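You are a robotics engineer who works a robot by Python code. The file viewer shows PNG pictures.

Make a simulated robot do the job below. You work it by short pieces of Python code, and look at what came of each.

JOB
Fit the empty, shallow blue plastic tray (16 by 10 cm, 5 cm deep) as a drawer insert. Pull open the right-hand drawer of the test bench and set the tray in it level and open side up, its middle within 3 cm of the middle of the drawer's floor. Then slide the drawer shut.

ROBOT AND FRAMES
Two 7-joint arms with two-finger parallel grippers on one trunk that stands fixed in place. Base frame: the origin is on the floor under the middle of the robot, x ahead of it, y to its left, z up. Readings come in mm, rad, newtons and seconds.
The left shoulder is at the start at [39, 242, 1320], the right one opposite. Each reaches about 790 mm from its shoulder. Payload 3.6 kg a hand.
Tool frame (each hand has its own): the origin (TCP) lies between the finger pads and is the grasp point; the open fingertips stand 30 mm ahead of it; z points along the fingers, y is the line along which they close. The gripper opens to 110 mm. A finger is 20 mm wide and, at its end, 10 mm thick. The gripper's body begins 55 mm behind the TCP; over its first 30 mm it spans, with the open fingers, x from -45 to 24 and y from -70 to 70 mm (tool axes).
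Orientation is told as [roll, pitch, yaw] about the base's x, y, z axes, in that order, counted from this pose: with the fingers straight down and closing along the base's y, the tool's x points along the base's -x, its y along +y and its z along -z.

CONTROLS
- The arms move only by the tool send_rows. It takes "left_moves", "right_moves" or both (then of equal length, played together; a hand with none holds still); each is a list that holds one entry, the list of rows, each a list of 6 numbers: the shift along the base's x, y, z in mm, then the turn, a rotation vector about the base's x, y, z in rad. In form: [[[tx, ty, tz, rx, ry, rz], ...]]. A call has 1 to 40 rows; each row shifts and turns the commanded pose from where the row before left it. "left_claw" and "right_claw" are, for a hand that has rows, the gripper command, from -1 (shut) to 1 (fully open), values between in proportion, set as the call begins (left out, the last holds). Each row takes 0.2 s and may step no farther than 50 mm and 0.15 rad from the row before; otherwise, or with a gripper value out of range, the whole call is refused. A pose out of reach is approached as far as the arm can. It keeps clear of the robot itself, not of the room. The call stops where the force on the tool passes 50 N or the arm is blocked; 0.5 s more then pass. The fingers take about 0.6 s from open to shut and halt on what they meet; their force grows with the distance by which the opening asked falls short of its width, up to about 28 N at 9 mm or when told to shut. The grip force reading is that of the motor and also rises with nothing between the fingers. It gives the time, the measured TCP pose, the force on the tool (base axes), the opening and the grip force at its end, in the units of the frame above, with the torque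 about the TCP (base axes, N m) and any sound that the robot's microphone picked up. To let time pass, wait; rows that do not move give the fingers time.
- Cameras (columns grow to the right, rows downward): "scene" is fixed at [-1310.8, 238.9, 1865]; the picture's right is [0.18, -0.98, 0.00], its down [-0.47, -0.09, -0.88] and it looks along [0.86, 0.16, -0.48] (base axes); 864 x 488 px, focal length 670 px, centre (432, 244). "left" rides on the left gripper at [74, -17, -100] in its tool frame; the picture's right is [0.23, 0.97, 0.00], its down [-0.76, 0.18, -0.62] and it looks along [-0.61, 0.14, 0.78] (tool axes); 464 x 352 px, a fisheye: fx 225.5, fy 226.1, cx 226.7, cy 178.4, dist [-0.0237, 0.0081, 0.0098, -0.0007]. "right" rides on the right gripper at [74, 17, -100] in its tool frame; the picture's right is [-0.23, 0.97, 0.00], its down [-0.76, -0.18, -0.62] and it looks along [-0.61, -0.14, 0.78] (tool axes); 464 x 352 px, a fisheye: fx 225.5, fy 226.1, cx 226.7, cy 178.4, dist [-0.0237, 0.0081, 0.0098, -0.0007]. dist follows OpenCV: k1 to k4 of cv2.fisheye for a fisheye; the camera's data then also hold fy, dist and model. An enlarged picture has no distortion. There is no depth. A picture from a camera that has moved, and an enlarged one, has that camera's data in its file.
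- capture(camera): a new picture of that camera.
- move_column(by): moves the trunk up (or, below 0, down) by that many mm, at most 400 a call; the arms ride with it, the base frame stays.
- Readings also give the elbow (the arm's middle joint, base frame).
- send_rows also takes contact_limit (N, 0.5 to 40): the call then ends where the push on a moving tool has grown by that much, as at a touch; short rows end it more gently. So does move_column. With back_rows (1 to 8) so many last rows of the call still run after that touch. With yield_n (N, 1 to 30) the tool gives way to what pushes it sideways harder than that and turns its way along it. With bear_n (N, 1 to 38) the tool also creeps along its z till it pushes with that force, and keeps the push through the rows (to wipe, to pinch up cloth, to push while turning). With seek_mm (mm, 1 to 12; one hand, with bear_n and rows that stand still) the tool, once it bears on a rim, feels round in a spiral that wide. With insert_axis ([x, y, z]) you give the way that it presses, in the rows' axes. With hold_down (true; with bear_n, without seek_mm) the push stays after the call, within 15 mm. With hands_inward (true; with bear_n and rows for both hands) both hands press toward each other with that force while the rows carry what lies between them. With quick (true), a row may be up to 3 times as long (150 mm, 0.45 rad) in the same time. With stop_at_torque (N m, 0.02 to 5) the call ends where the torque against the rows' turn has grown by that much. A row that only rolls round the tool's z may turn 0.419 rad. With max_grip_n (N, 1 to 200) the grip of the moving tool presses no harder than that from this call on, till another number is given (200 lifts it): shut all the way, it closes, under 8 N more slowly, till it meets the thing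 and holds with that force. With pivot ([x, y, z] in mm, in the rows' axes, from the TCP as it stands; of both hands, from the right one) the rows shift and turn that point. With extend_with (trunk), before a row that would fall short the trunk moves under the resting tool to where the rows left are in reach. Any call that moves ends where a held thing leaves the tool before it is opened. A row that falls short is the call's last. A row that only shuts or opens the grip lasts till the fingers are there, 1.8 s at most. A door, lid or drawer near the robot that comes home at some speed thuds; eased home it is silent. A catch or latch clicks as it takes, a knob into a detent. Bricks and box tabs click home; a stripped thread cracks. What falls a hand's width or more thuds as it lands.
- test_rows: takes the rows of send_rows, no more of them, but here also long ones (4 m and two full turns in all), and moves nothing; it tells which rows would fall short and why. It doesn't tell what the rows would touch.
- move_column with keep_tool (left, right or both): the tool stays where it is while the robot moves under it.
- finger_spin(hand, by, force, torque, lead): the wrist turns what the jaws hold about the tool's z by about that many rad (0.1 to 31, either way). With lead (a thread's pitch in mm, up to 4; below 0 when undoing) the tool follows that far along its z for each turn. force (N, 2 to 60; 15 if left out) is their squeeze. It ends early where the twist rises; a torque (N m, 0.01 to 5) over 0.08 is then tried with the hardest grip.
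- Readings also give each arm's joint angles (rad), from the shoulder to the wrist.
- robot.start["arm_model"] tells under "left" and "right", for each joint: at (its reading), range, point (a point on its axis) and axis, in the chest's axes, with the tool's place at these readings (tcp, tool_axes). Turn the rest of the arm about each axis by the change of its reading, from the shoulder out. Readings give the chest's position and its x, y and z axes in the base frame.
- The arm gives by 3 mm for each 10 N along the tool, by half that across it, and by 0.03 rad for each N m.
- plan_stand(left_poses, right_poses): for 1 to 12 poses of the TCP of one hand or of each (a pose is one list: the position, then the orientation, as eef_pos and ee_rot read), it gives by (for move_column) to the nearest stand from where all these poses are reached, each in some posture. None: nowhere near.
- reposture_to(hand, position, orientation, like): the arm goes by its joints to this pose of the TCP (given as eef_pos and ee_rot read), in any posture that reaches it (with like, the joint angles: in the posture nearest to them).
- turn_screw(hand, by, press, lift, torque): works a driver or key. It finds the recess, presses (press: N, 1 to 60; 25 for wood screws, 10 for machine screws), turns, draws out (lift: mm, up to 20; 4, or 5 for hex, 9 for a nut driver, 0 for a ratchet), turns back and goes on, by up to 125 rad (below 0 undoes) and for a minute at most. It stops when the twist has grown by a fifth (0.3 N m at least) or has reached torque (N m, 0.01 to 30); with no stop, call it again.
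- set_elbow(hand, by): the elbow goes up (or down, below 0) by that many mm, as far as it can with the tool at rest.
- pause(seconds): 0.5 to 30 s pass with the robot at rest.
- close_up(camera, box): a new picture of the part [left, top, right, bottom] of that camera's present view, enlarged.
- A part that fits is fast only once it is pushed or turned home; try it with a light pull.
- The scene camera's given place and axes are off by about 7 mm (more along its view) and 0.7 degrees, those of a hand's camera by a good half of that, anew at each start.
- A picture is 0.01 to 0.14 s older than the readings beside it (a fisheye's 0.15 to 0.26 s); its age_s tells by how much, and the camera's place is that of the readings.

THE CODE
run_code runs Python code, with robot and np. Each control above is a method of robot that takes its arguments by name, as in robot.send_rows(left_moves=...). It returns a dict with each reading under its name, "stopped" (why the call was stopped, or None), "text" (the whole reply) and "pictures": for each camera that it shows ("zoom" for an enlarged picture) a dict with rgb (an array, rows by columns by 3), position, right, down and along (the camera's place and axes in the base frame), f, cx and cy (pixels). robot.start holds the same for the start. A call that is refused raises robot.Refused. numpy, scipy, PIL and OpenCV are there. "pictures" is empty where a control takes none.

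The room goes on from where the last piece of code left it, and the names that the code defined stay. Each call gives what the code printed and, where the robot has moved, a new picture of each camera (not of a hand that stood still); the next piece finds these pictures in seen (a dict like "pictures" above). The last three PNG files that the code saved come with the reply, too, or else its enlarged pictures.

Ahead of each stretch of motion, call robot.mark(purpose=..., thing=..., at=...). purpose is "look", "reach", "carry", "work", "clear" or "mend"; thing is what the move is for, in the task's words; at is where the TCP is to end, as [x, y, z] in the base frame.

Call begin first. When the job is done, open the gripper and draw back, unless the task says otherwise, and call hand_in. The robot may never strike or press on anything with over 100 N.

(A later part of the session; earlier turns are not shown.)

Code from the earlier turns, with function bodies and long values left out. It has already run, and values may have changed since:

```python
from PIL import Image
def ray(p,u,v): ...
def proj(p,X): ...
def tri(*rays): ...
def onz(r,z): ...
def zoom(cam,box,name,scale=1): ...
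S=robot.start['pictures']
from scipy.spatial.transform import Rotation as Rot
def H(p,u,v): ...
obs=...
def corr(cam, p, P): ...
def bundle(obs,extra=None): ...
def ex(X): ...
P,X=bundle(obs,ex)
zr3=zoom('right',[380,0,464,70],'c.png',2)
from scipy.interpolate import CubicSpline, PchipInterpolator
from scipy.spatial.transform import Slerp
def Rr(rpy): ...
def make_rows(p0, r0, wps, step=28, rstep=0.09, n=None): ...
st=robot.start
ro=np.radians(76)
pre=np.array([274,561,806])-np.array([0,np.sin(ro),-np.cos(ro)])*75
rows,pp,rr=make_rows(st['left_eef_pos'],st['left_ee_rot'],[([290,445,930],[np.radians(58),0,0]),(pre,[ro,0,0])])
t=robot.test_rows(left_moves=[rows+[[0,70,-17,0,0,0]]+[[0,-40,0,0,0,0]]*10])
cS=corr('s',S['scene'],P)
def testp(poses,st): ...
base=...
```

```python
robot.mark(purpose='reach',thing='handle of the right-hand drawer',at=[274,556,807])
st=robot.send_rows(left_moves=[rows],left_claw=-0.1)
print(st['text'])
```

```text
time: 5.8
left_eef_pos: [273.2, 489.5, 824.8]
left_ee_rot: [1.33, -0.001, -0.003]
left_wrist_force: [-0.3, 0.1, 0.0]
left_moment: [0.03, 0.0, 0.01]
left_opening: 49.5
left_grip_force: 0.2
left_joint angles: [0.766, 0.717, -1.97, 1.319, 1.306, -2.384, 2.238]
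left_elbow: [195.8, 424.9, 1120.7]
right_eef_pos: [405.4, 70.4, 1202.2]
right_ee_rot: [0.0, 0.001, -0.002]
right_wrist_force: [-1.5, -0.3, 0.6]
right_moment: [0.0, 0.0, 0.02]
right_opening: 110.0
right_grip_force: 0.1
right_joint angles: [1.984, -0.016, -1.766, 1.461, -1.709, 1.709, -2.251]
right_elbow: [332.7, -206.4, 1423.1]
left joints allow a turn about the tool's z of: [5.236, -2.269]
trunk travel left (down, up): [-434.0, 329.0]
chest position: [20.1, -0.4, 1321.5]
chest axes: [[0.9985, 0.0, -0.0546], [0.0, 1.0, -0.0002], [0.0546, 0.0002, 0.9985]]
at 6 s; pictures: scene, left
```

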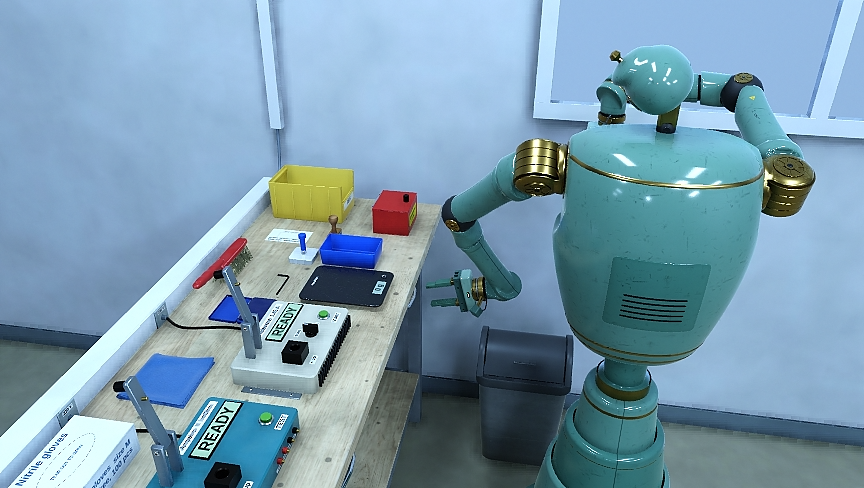

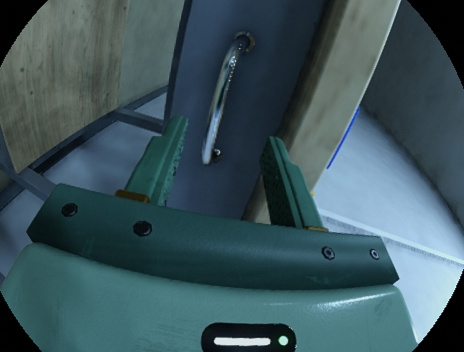

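```python
L1=seen['left']
zl5=zoom('left',[140,10,320,190],'a.png',2)
zs6=zoom('scene',[400,250,510,330],'b.png')
Image.fromarray(L1['rgb']).resize((1392,1056),Image.LANCZOS).save('c.png')
```

```text
at 6 s; pictures: a.png, b.png, c.png
```

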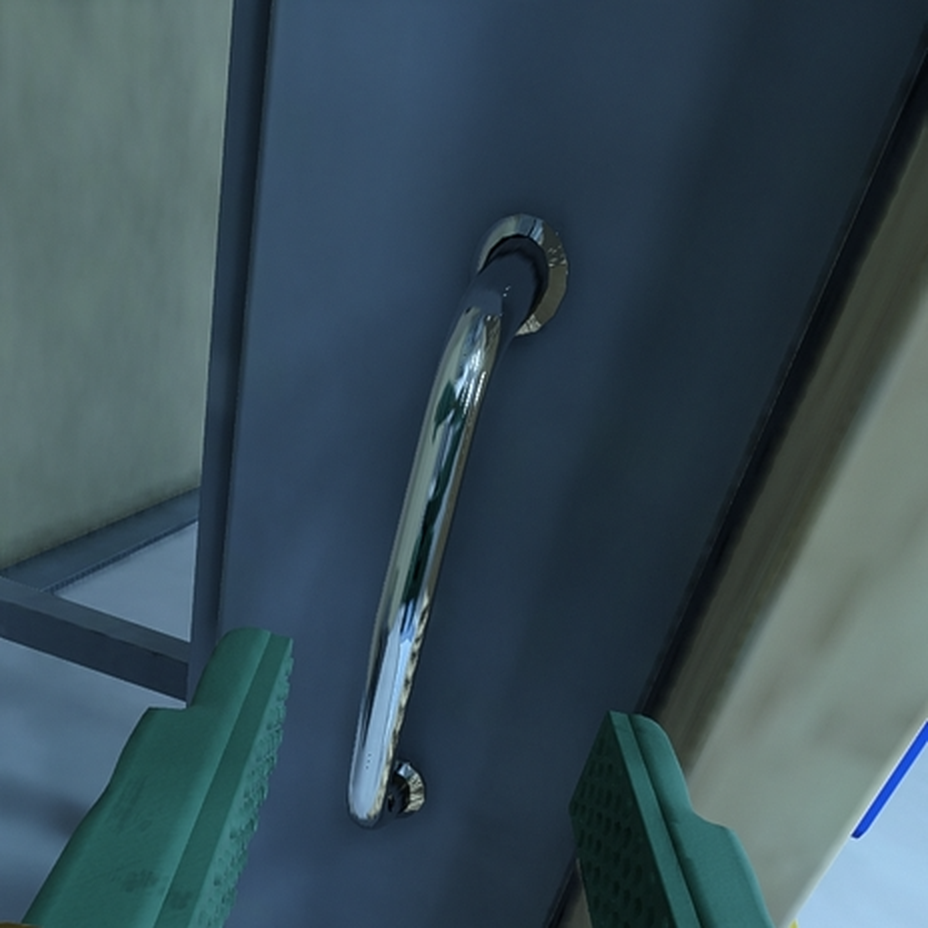

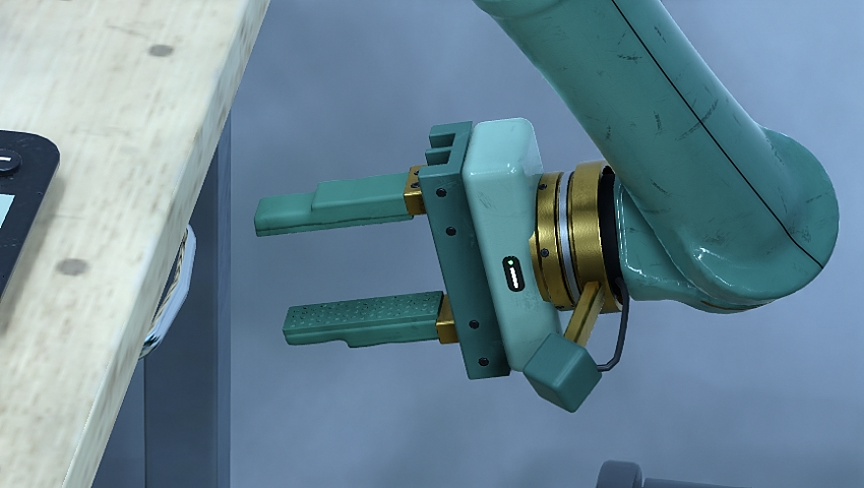

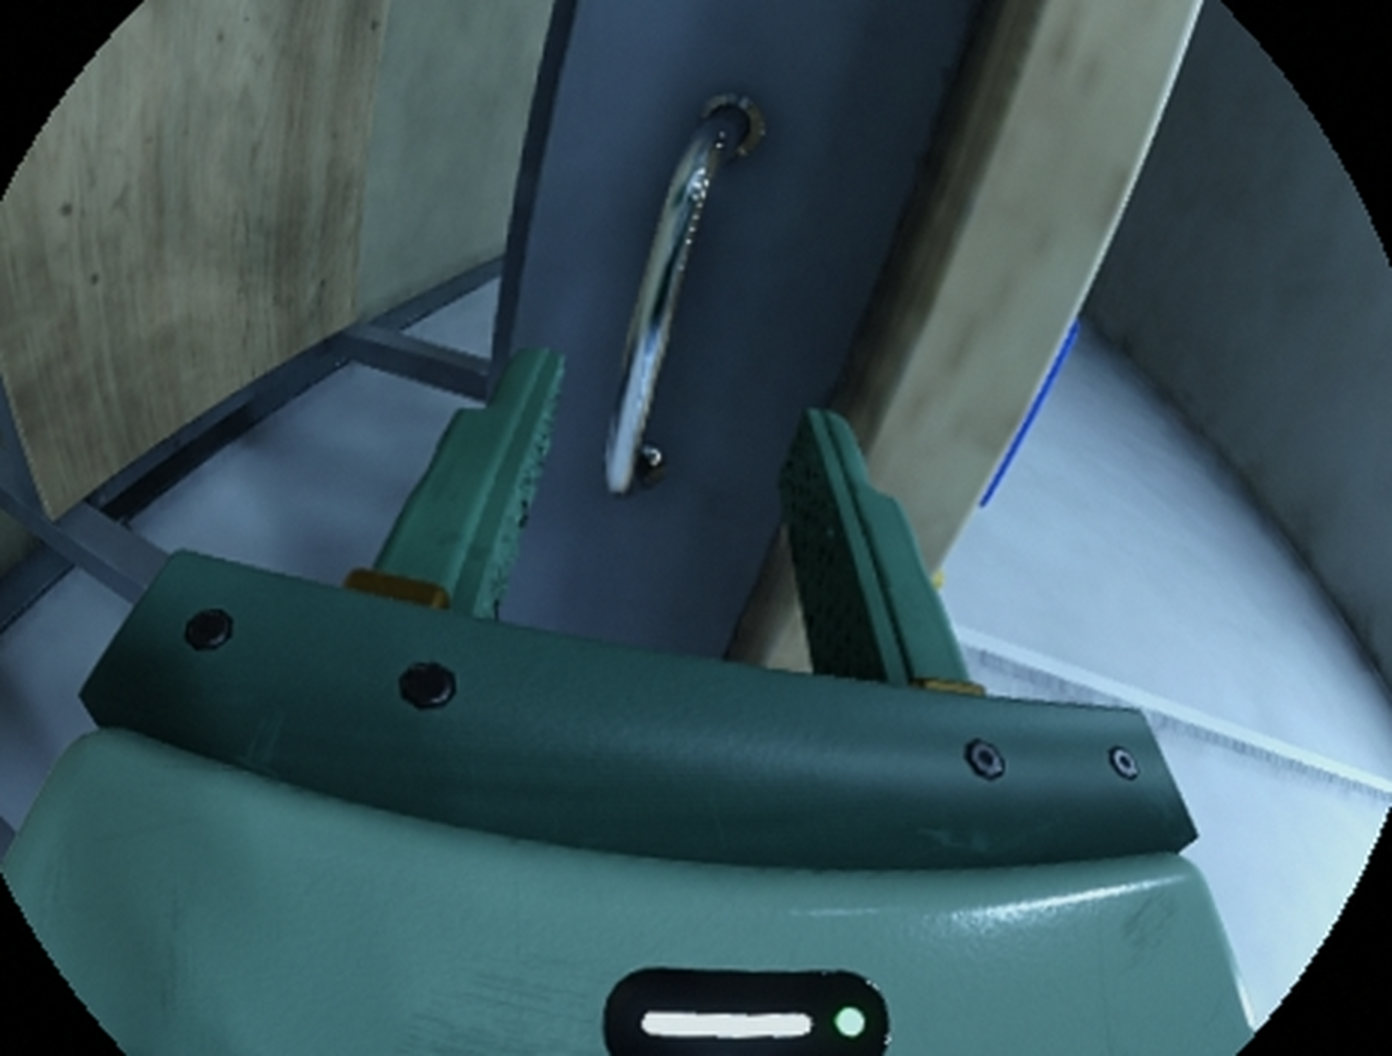

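```python
obs['f1']=[('l',H(zl5,521,275)),('r',H(zr3,803,62))]
obs['f2']=[('l',H(zl5,402,789)),('r',H(zr3,569,555))]
P,X=bundle(obs,ex)
print(P)
for n in ('f1','f2','tnf','tnb','tfb','tff','bc'): print(n,X[n])
c5=corr('l',zl5,P)
def ony(r,y):
    o,d=r;return o+d*(y-o[1])/d[1]
def onx(r,x):
    o,d=r;return o+d*(x-o[0])/d[0]
yf=(X['f1'][1]+X['f2'][1])/2
for u,v in [(272,10),(220,600),(915,60),(640,715)]: print(ony(ray(*H(c5,u,v)),yf))
c3=corr('r',zr3,P)
for u,v in [(400,660),(390,700),(410,610)]:print('L',onx(ray(*H(c5,u,v)),274))
for u,v in [(590,315),(570,365),(555,400)]:print('R',onz(ray(*H(c3,u,v)),X['f1'][2]))
print(proj(c5,[274,560,806])*2)
```

```text
cost 18.32680535152015
{'s': (array([-0.004,  0.013, -0.005]), array([-2.397, -4.091, -0.934])), 'l': (array([ 0.003,  0.004, -0.006]), array([ 1.099, -0.701,  0.154])), 'r': (array([-0.002,  0.004,  0.005]), array([-1.308, -1.129,  2.762]))}
f1 [208.51  606.794 797.53 ]
f2 [337.692 603.709 800.121]
tnf [236.187 662.443 953.37 ]
tnb [236.606 818.285 953.082]
tfb [333.741 818.848 952.634]
tff [333.51  662.307 953.385]
bc [688.068 546.381 903.33 ]
[179.876 605.252 738.397]
[299.631 605.252 737.306]
[162.082 605.252 856.309]
[292.666 605.252 856.956]
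L [274.    549.922 800.992]
L [274.    531.892 804.224]
L [274.    577.096 795.556]
R [256.214 565.683 797.53 ]
R [269.604 566.213 797.53 ]
R [279.339 566.138 797.53 ]
[434.33  649.908]
at 6 s; pictures: none, as the robot has not moved
```

```python
def brief(s):
    print({k:s.get(k) for k in ('stopped','time','left_eef_pos','left_ee_rot','left_wrist_force','left_moment','left_opening','left_grip_force','left_elbow','chest position')})
    print([l for l in s['text'].split('\n') if not l.startswith(('left_','right_','chest','trunk','time'))])
def go(wps,step=28,n=None,rstep=0.09,**kw):
    global st
    rows,pp,rr=make_rows(st['left_eef_pos'],st['left_ee_rot'],wps,step=step,n=n,rstep=rstep)
    st=robot.send_rows(left_moves=[rows],**kw);brief(st);return st
go([([273,558,800.5],[ro,0,0])],step=18)
if st['stopped'] is None:
    st=robot.send_rows(left_moves=[[[0]*6]],left_claw=-1);brief(st)
```

```text
{'stopped': None, 'time': 7.6, 'left_eef_pos': [272.2, 558.3, 800.2], 'left_ee_rot': [1.33, -0.001, -0.006], 'left_wrist_force': [0.4, 0.7, 0.1], 'left_moment': [-0.02, 0.02, 0.0], 'left_opening': 49.5, 'left_grip_force': 0.0, 'left_elbow': [186.5, 427.6, 1117.1], 'chest position': [20.1, -0.4, 1321.5]}
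["left joints allow a turn about the tool's z of: [5.061, -1.047]"]
{'stopped': None, 'time': 8.1, 'left_eef_pos': [273.9, 558.3, 799.3], 'left_ee_rot': [1.329, 0.005, 0.001], 'left_wrist_force': [-0.8, 0.6, 1.4], 'left_moment': [0.07, 0.33, -0.06], 'left_opening': 11.5, 'left_grip_force': 28.4, 'left_elbow': [185.7, 429.9, 1117.5], 'chest position': [20.0, -0.7, 1321.5]}
["left joints allow a turn about the tool's z of: [5.061, -1.047]"]
at 8 s; pictures: scene, left
```

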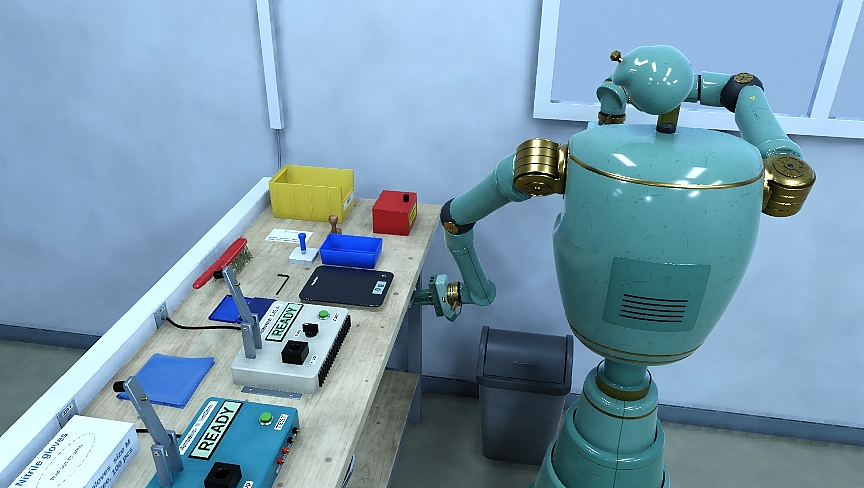

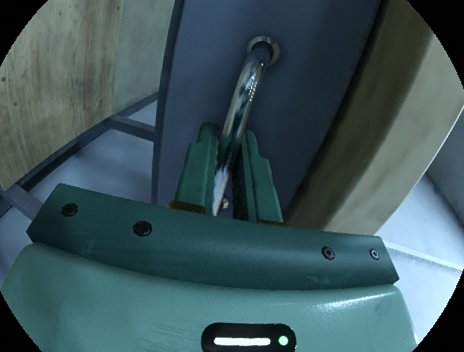

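```python
closed_pos=np.array(st['left_eef_pos'])
robot.mark(purpose='work',thing='right-hand drawer',at=[274,328,799])
steps=[2,4,7,10]+[14]*13+[11,8,4,2]
print(sum(steps))
st=robot.send_rows(left_moves=[[[0,-s,0,0,0,0] for s in steps]],yield_n=8);brief(st)
```

```text
230
{'stopped': None, 'time': 12.8, 'left_eef_pos': [273.8, 329.7, 799.6], 'left_ee_rot': [1.325, 0.012, 0.002], 'left_wrist_force': [0.1, 5.3, 3.1], 'left_moment': [0.16, 0.31, -0.04], 'left_opening': 11.1, 'left_grip_force': 27.4, 'left_elbow': [214.0, 319.0, 1074.4], 'chest position': [20.1, -0.1, 1321.5]}
["left joints allow a turn about the tool's z of: [5.585, -0.349]"]
at 13 s; pictures: scene, left
```

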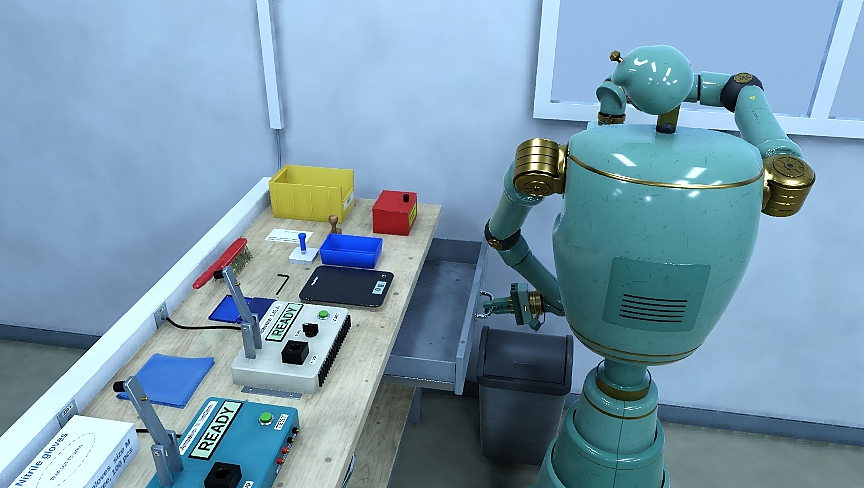

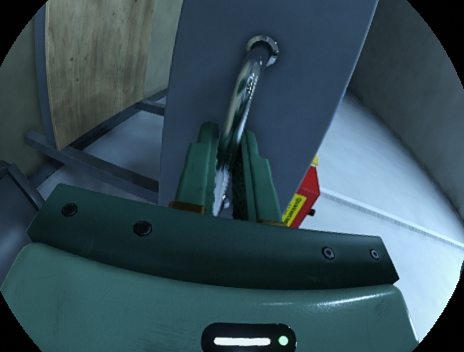

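```python
R1=robot.capture(camera='right')['pictures']['right']
Image.fromarray(R1['rgb']).resize((928,704),Image.LANCZOS).save('a.png')
zs7=zoom('scene',[360,225,520,410],'b.png')
zl6=zoom('left',[20,0,180,200],'c.png',2)
cS=corr('s',S['scene'],P)
for u,v in [(268,205),(160,322),(80,412)]: print(onz(ray(cS,u,v),903))
cL1=corr('l',L1,P)
for u,v in [(357,322),(52,518)]: print(onz(ray(cL1,u/3,v/3),250))
```

```text
[ 576.587 1111.604  903.   ]
[ -99.343 1117.061  903.   ]
[-417.37  1113.532  903.   ]
[ 598.073 1138.449  250.   ]
[587.97  604.356 250.   ]
at 13 s; pictures: a.png, b.png, c.png
```

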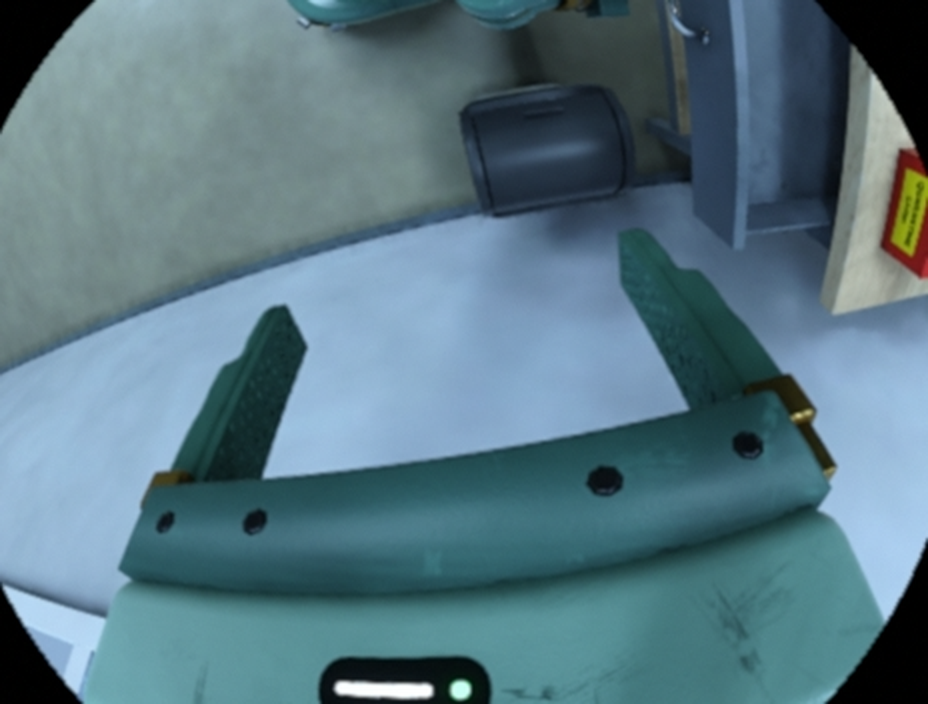

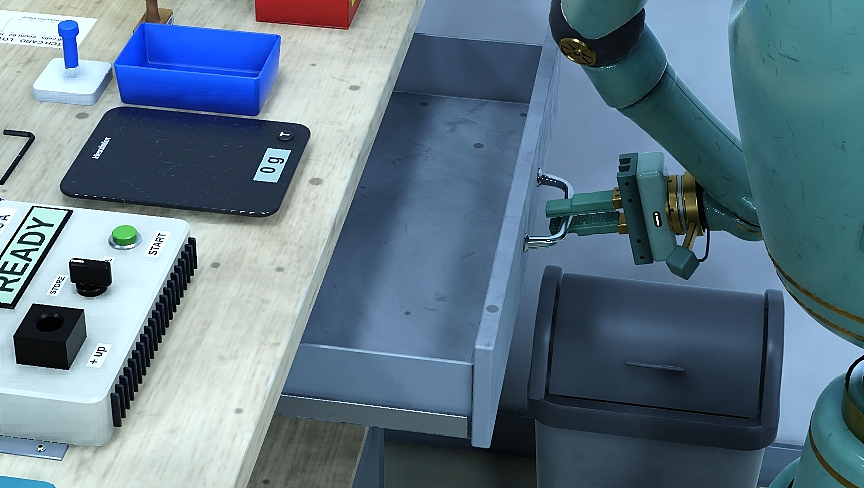

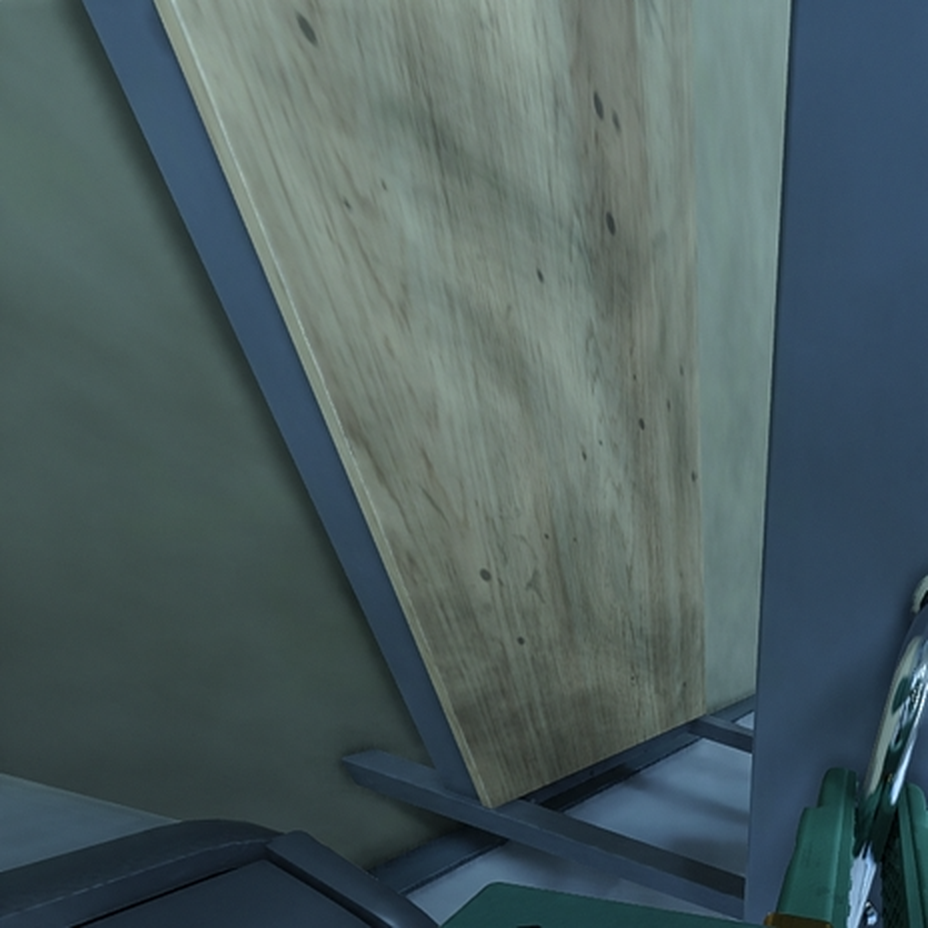

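```python
print(robot.test_rows(left_moves=[[[0,-10,0,0,0,0]]*30])['text'])
c7=corr('s',zs7,P)
for n,(u,v),z in [('front top near outer',(493,347),857),('front top near inner',(474,346),857),('side near top',(300,343),845),('side far top',(420,34),845),('floor far',(527,103),750),('floor far',(395,92),750)]:
    print(n,onz(ray(c7,u,v),z))
```

```text
left hand would fall short: row 18, 19, 20, 21, 22, 23, 24, 25, 26, 27, 28, 29, 30 (row 18: the arm would meet the robot's body; short by 10.0 mm and 0.0 rad; no clear posture reaches the last pose from here; with extend_with the robot looks for a place from which the rows are in reach)
front top near outer [-36.969 376.452 857.   ]
front top near inner [-38.745 393.644 857.   ]
side near top [-49.079 553.686 845.   ]
side far top [562.91  545.452 845.   ]
floor far [583.99  412.642 750.   ]
floor far [579.434 578.814 750.   ]
at 13 s; pictures: scene
```

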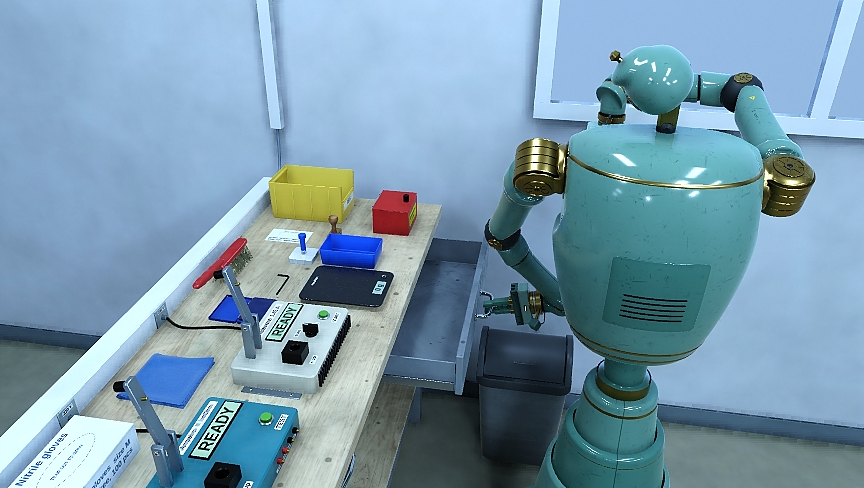

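```python
for y in (190,175):
  for dx,e in [(0,[ro,0,0]),(15,[ro,0,0]),(0,[1.1,0,0]),(10,[1.2,0,0.15])]:
    print(y,dx,e,testp([([274,y,799.5],[ro,0,0]),([274+dx,y-38,810],e),([274+dx,y-35,900],[1.0,0,e[2]]),([274+dx,y+60,980],[0.7,0,e[2]]),([285,661,1030],[0.,0,0]),([285,661,940],[0.,0,0])],st))
```

```text
190 0 [np.float64(1.3264502315156905), 0, 0] every row is in reach
190 15 [np.float64(1.3264502315156905), 0, 0] left hand would fall short: row 2 (row 2: the arm would meet the robot's body; short by 4.0 mm and 0.0 rad; another posture of the arm reaches the last pose; with extend_with the robot looks for a place from which the rows are in reach)
190 0 [1.1, 0, 0] every row is in reach
190 10 [1.2, 0, 0.15] every row is in reach
175 0 [np.float64(1.3264502315156905), 0, 0] left hand would fall short: row 2 (row 2: the arm would meet the robot's body; short by 18.0 mm and 0.0 rad; another posture of the arm reaches the last pose; with extend_with the robot looks for a place from which the rows are in reach)
175 15 [np.float64(1.3264502315156905), 0, 0] left hand would fall short: row 2 (row 2: the arm would meet the robot's body; short by 24.0 mm and 0.0 rad; another posture of the arm reaches the last pose; with extend_with the robot looks for a place from which the rows are in reach)
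175 0 [1.1, 0, 0] every row is in reach
175 10 [1.2, 0, 0.15] every row is in reach
at 13 s; pictures: scene
```

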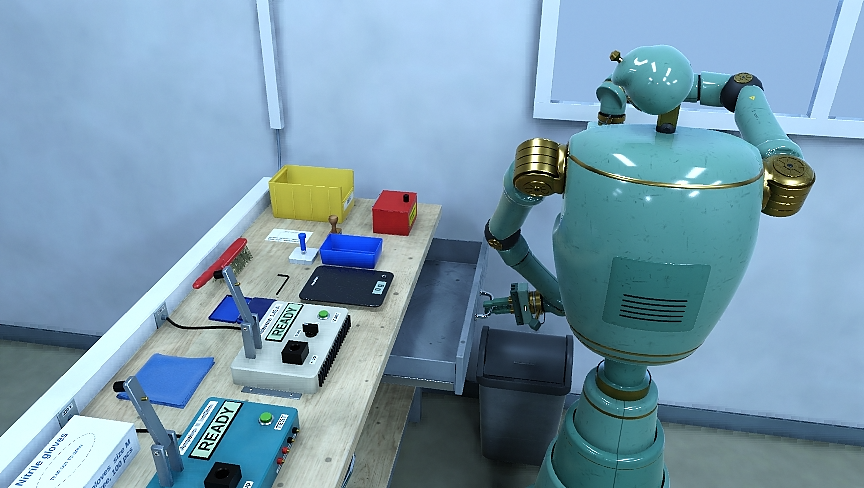

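```python
robot.mark(purpose='work',thing='right-hand drawer',at=[274,190,799])
st=robot.send_rows(left_moves=[[[0,-10,0,0,0,0]]*14],contact_limit=10);brief(st)
R2=robot.capture(camera='right')['pictures']['right']
zr4=zoom('right',[280,0,464,184],'a.png',2)
```

```text
{'stopped': None, 'time': 18.8, 'left_eef_pos': [272.7, 189.4, 800.6], 'left_ee_rot': [1.328, 0.013, 0.002], 'left_wrist_force': [1.6, 5.6, 2.7], 'left_moment': [0.21, 0.34, -0.01], 'left_opening': 11.1, 'left_grip_force': 27.3, 'left_elbow': [226.2, 173.1, 1078.5], 'chest position': [20.5, -0.4, 1321.4]}
["left joints allow a turn about the tool's z of: [5.76, -0.524]"]
at 19 s; pictures: scene, left, a.png
```

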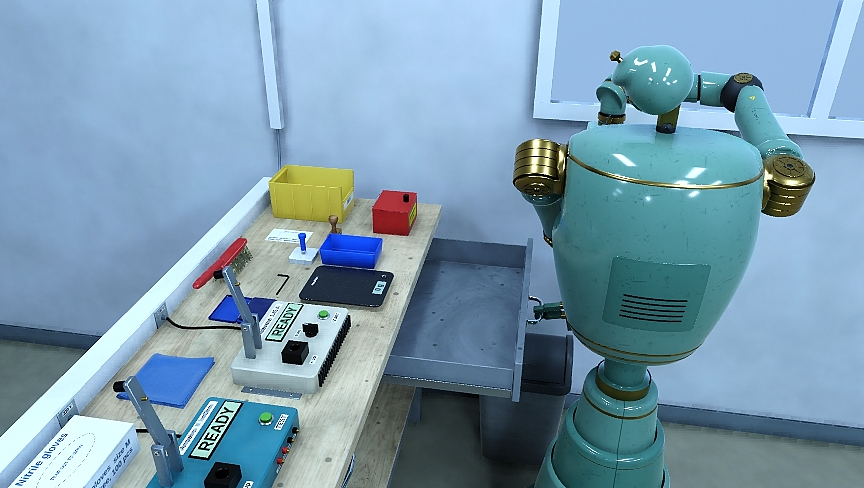

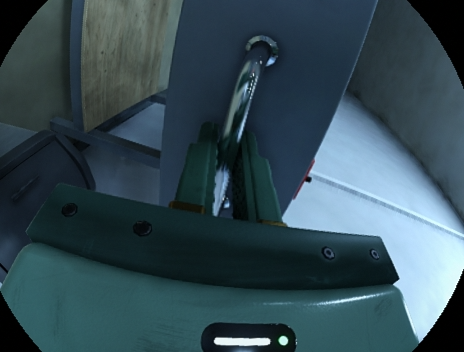

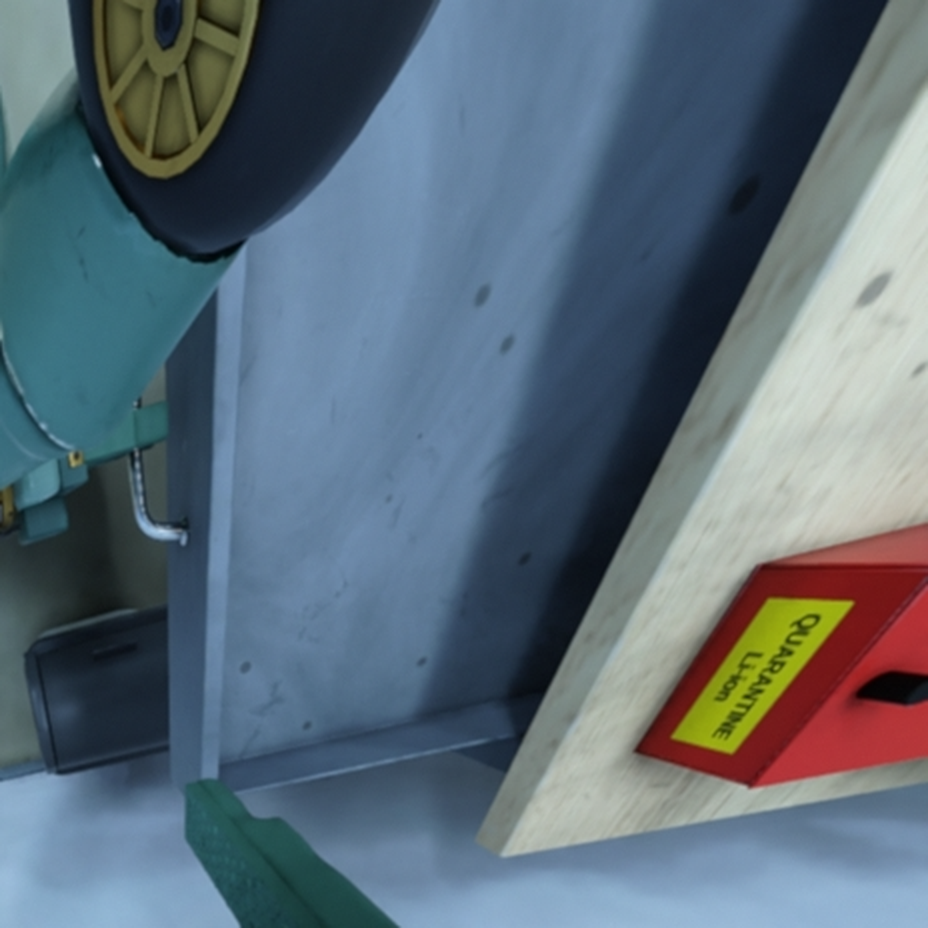

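```python
def gam(p,name,g=0.5,s=2):
    a=(255*(p['rgb']/255.)**g).astype(np.uint8);im=Image.fromarray(a);im.resize((im.width*s,im.height*s),Image.LANCZOS).save(name)
gam(zr4,'a.png')
zs8=zoom('scene',[370,230,550,405],'b.png',2)
```

```text
at 19 s; pictures: a.png, b.png
```

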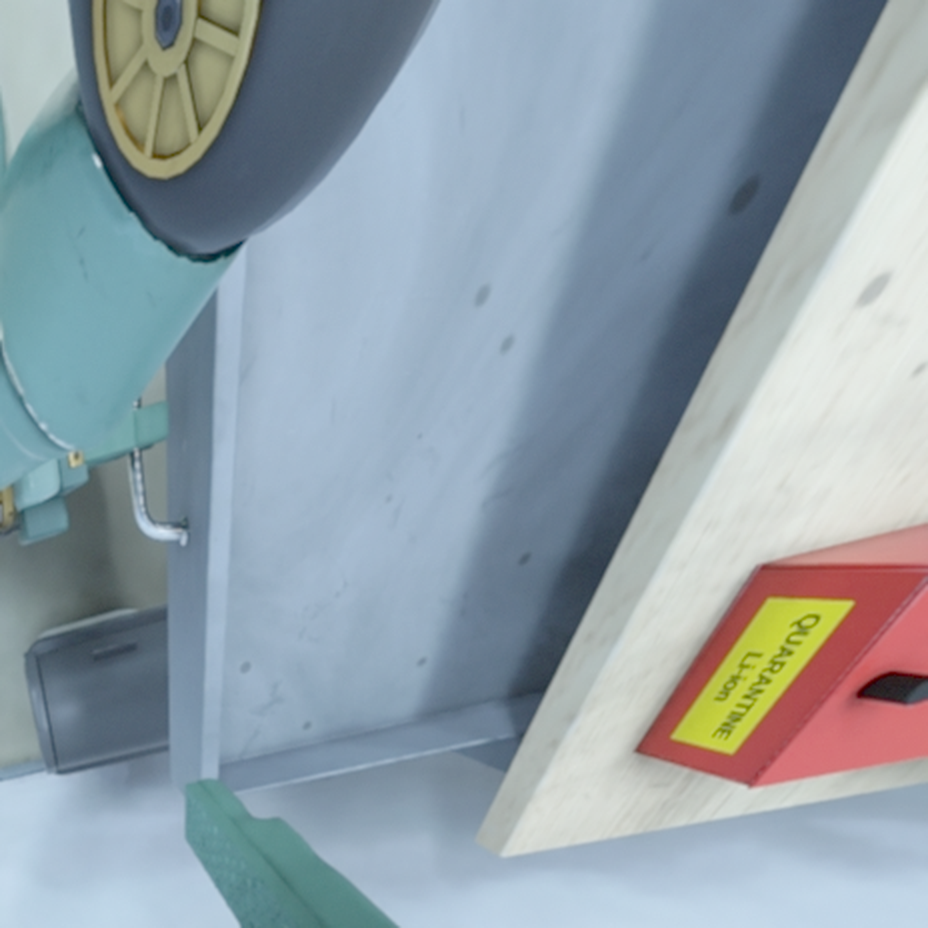

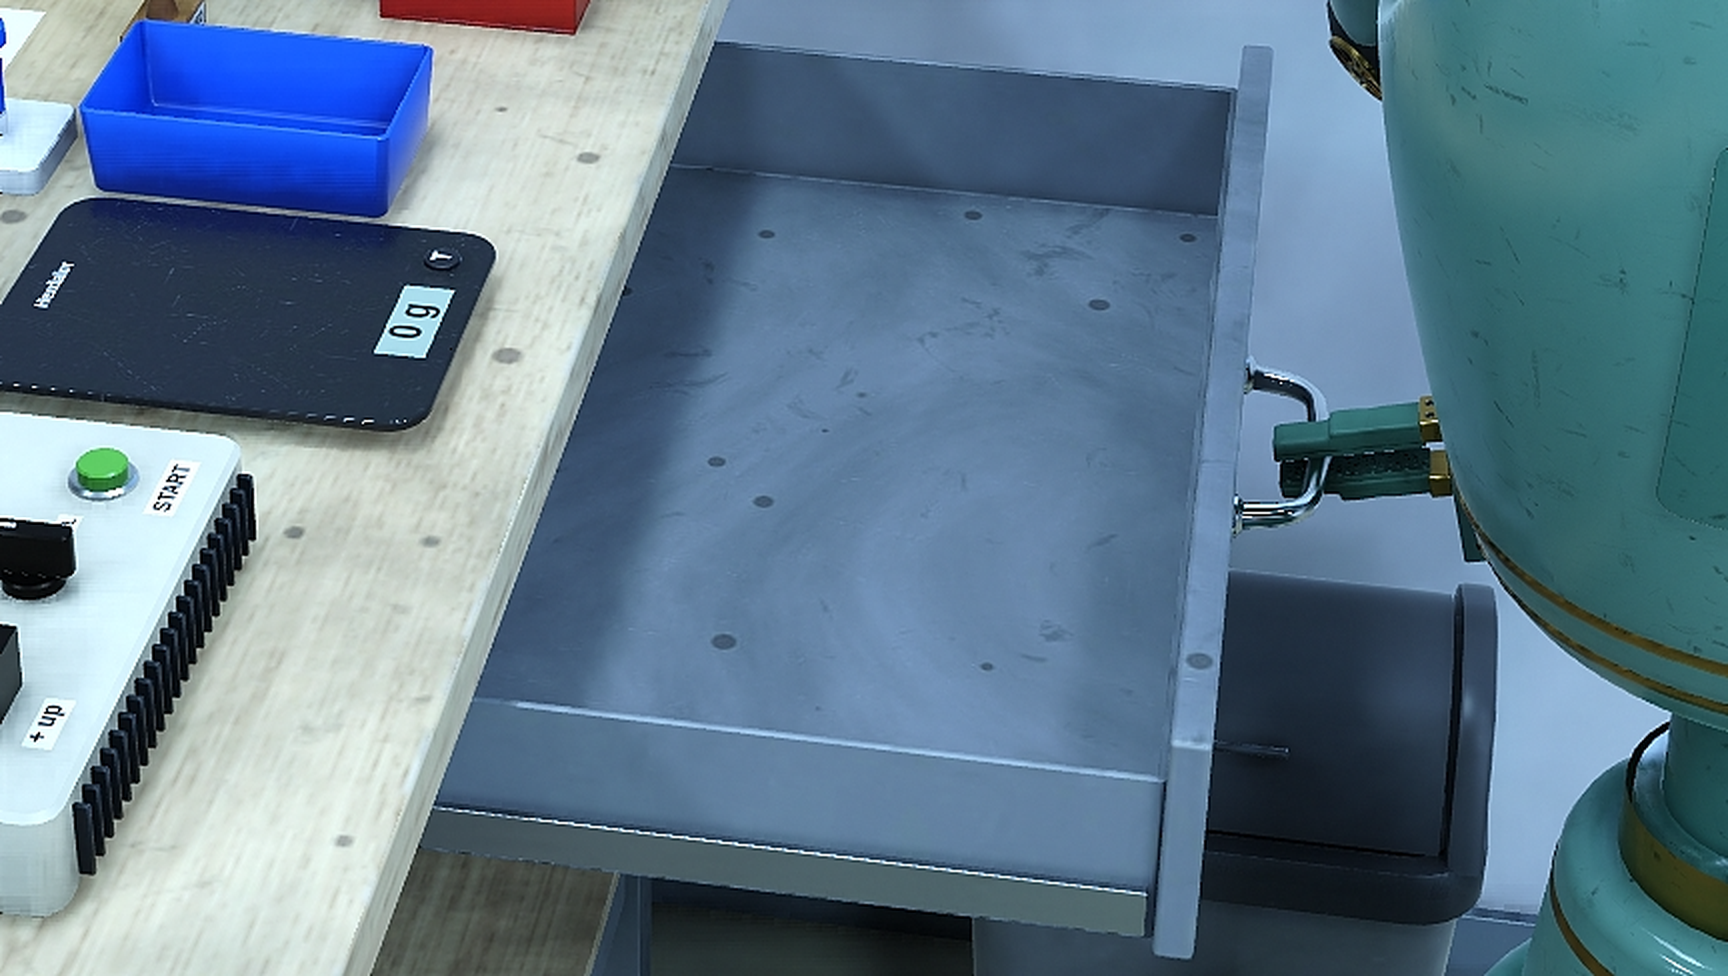

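```python
for n,a,b in [('d1',(763,501),(483,295)),('d2',(717,461),(507,344)),('d3',(767,234),(422,661)),('d4',(973,215),(307,725)),('d5',(1098,304),(245,667)),('d6',(861,394),(389,498))]:
    obs[n]=[('s',H(zs8,*a)),('r',H(zr4,*b))]
P,X=bundle(obs,ex)
for n in X:
    if n[0] in 'dft': print(n,X[n])
c8=corr('s',zs8,P);c4=corr('r',zr4,P)
for u,v in [(1172,745),(1212,747),(1243,46),(1273,47)]: print('front top',onz(ray(*H(c8,u,v)),857))
zf=np.mean([X['d%d'%i][2] for i in range(1,7)])
for u,v in [(540,693),(885,5),(222,765)]: print('floor',onz(ray(*H(c4,u,v)),zf))
for u,v in [(1216,215),(700,167)]: print('floor',onz(ray(*H(c8,u,v)),zf))
```

```text
cost 20.059005928276015
tnf [236.166 663.664 953.197]
tnb [236.423 819.454 952.874]
tfb [333.644 820.178 952.409]
tff [333.62  663.684 953.169]
f1 [208.483 605.717 798.772]
f2 [337.483 602.936 801.351]
d1 [251.809 474.311 751.33 ]
d2 [282.585 503.537 751.34 ]
d3 [512.836 514.368 751.668]
d4 [556.15  400.149 752.052]
d5 [473.223 320.35  751.783]
d6 [358.796 438.15  751.512]
front top [-39.047 253.116 857.   ]
front top [-37.194 236.326 857.   ]
front top [596.948 254.284 857.   ]
front top [599.085 237.355 857.   ]
floor [581.745 662.703 751.614]
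floor [188.933 669.444 751.614]
floor [583.9   302.155 751.614]
floor [583.602 260.76  751.614]
floor [580.215 565.17  751.614]
at 19 s; pictures: none, as the robot has not moved
```

```python
open_pos=np.array(st['left_eef_pos'])
wps=[([273,152,812],[1.26,0,0]),([274,162,890],[1.08,0,0]),([276,240,965],[0.9,0,0])]
rows,pp,rr=make_rows(st['left_eef_pos'],st['left_ee_rot'],wps,step=22)
print(pp)
t=robot.test_rows(left_moves=[rows])['text'];print(t)
if t.startswith('every'):
    robot.mark(purpose='clear',thing='handle of the right-hand drawer',at=[276,240,965])
    st=robot.send_rows(left_moves=[[[0]*6]*2+rows],left_claw=-0.25);brief(st)
    L2=robot.capture(camera='left')['pictures']['left']
    gam(L2,'a.png',0.6,3)
```

```text
[[272.7   189.4   800.6  ]
 [272.745 179.94  801.417]
 [272.854 161.468 805.381]
 [273.031 152.023 813.562]
 [273.248 153.114 829.529]
 [273.501 155.57  852.17 ]
 [273.782 159.029 875.629]
 [274.08  163.287 894.365]
 [274.403 171.17  910.416]
 [274.753 183.277 925.578]
 [275.129 198.9   939.672]
 [275.53  217.331 952.52 ]
 [275.847 232.569 961.23 ]
 [276.    240.    965.   ]]
every row is in reach
{'stopped': None, 'time': 22.9, 'left_eef_pos': [277.1, 238.1, 965.0], 'left_ee_rot': [0.884, -0.013, 0.008], 'left_wrist_force': [-0.4, 0.2, 0.1], 'left_moment': [0.01, 0.01, 0.01], 'left_opening': 41.3, 'left_grip_force': 0.1, 'left_elbow': [332.9, 317.3, 1249.7], 'chest position': [19.4, 1.6, 1321.6]}
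["left joints allow a turn about the tool's z of: [6.109, -0.349]"]
at 23 s; pictures: scene, left, a.png
```

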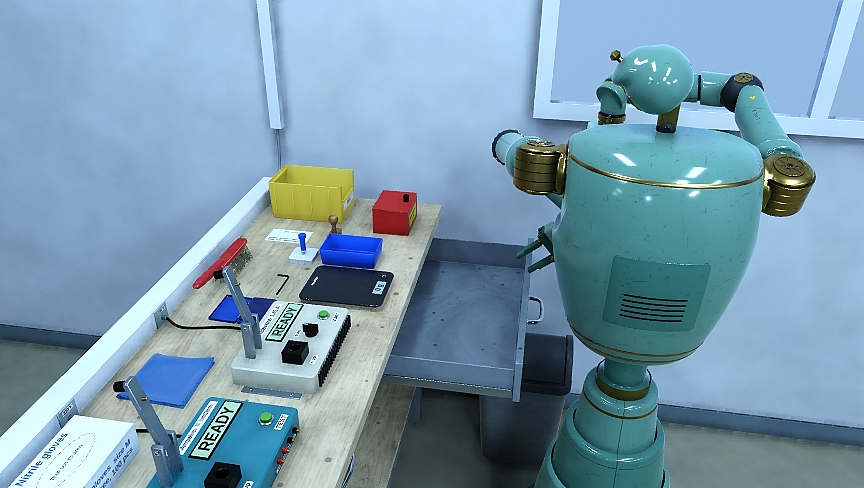

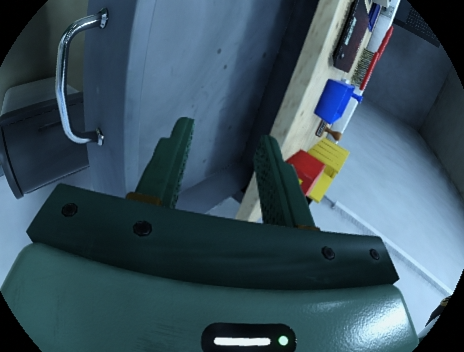

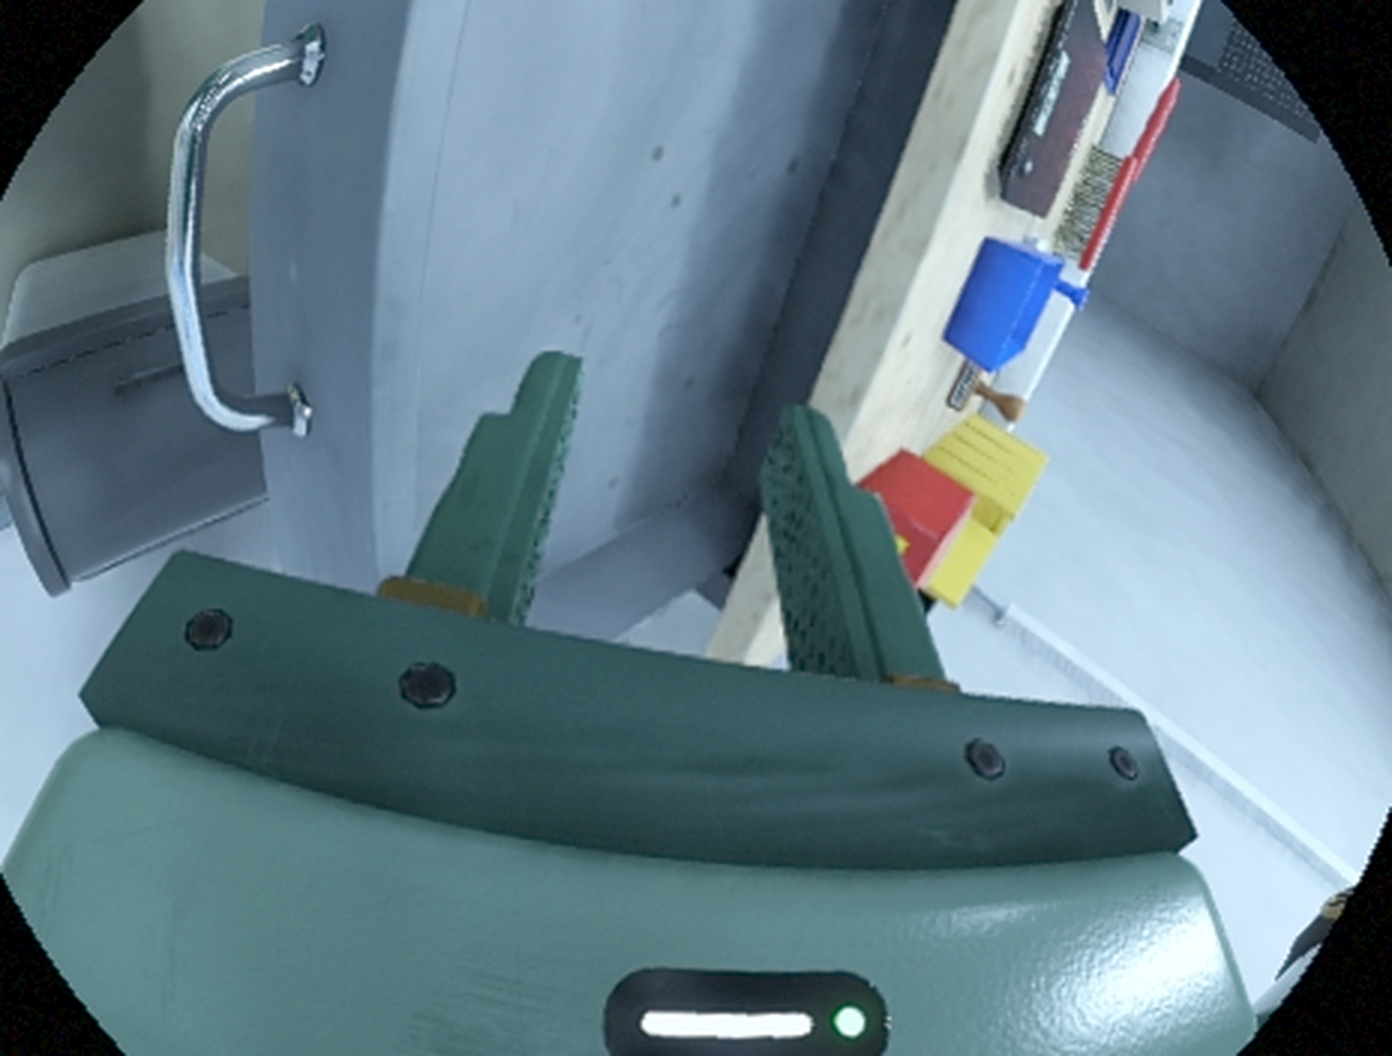

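```python
rz=robot.close_up(camera='left',box=[170,20,330,190]);zl7=rz['pictures']['zoom'];gam(zl7,'a.png',0.55,2)
zl8=zoom('left',[300,65,370,135],'b.png',2)
print(rz['text'])
print(zl7['position'],L2['position'])
```

```text
2.06 times; it has an f, cx and cy of its own
[ 203.1  148.4 1015.3] [ 203.1  148.4 1015.3]
at 23 s; pictures: a.png, b.png
```

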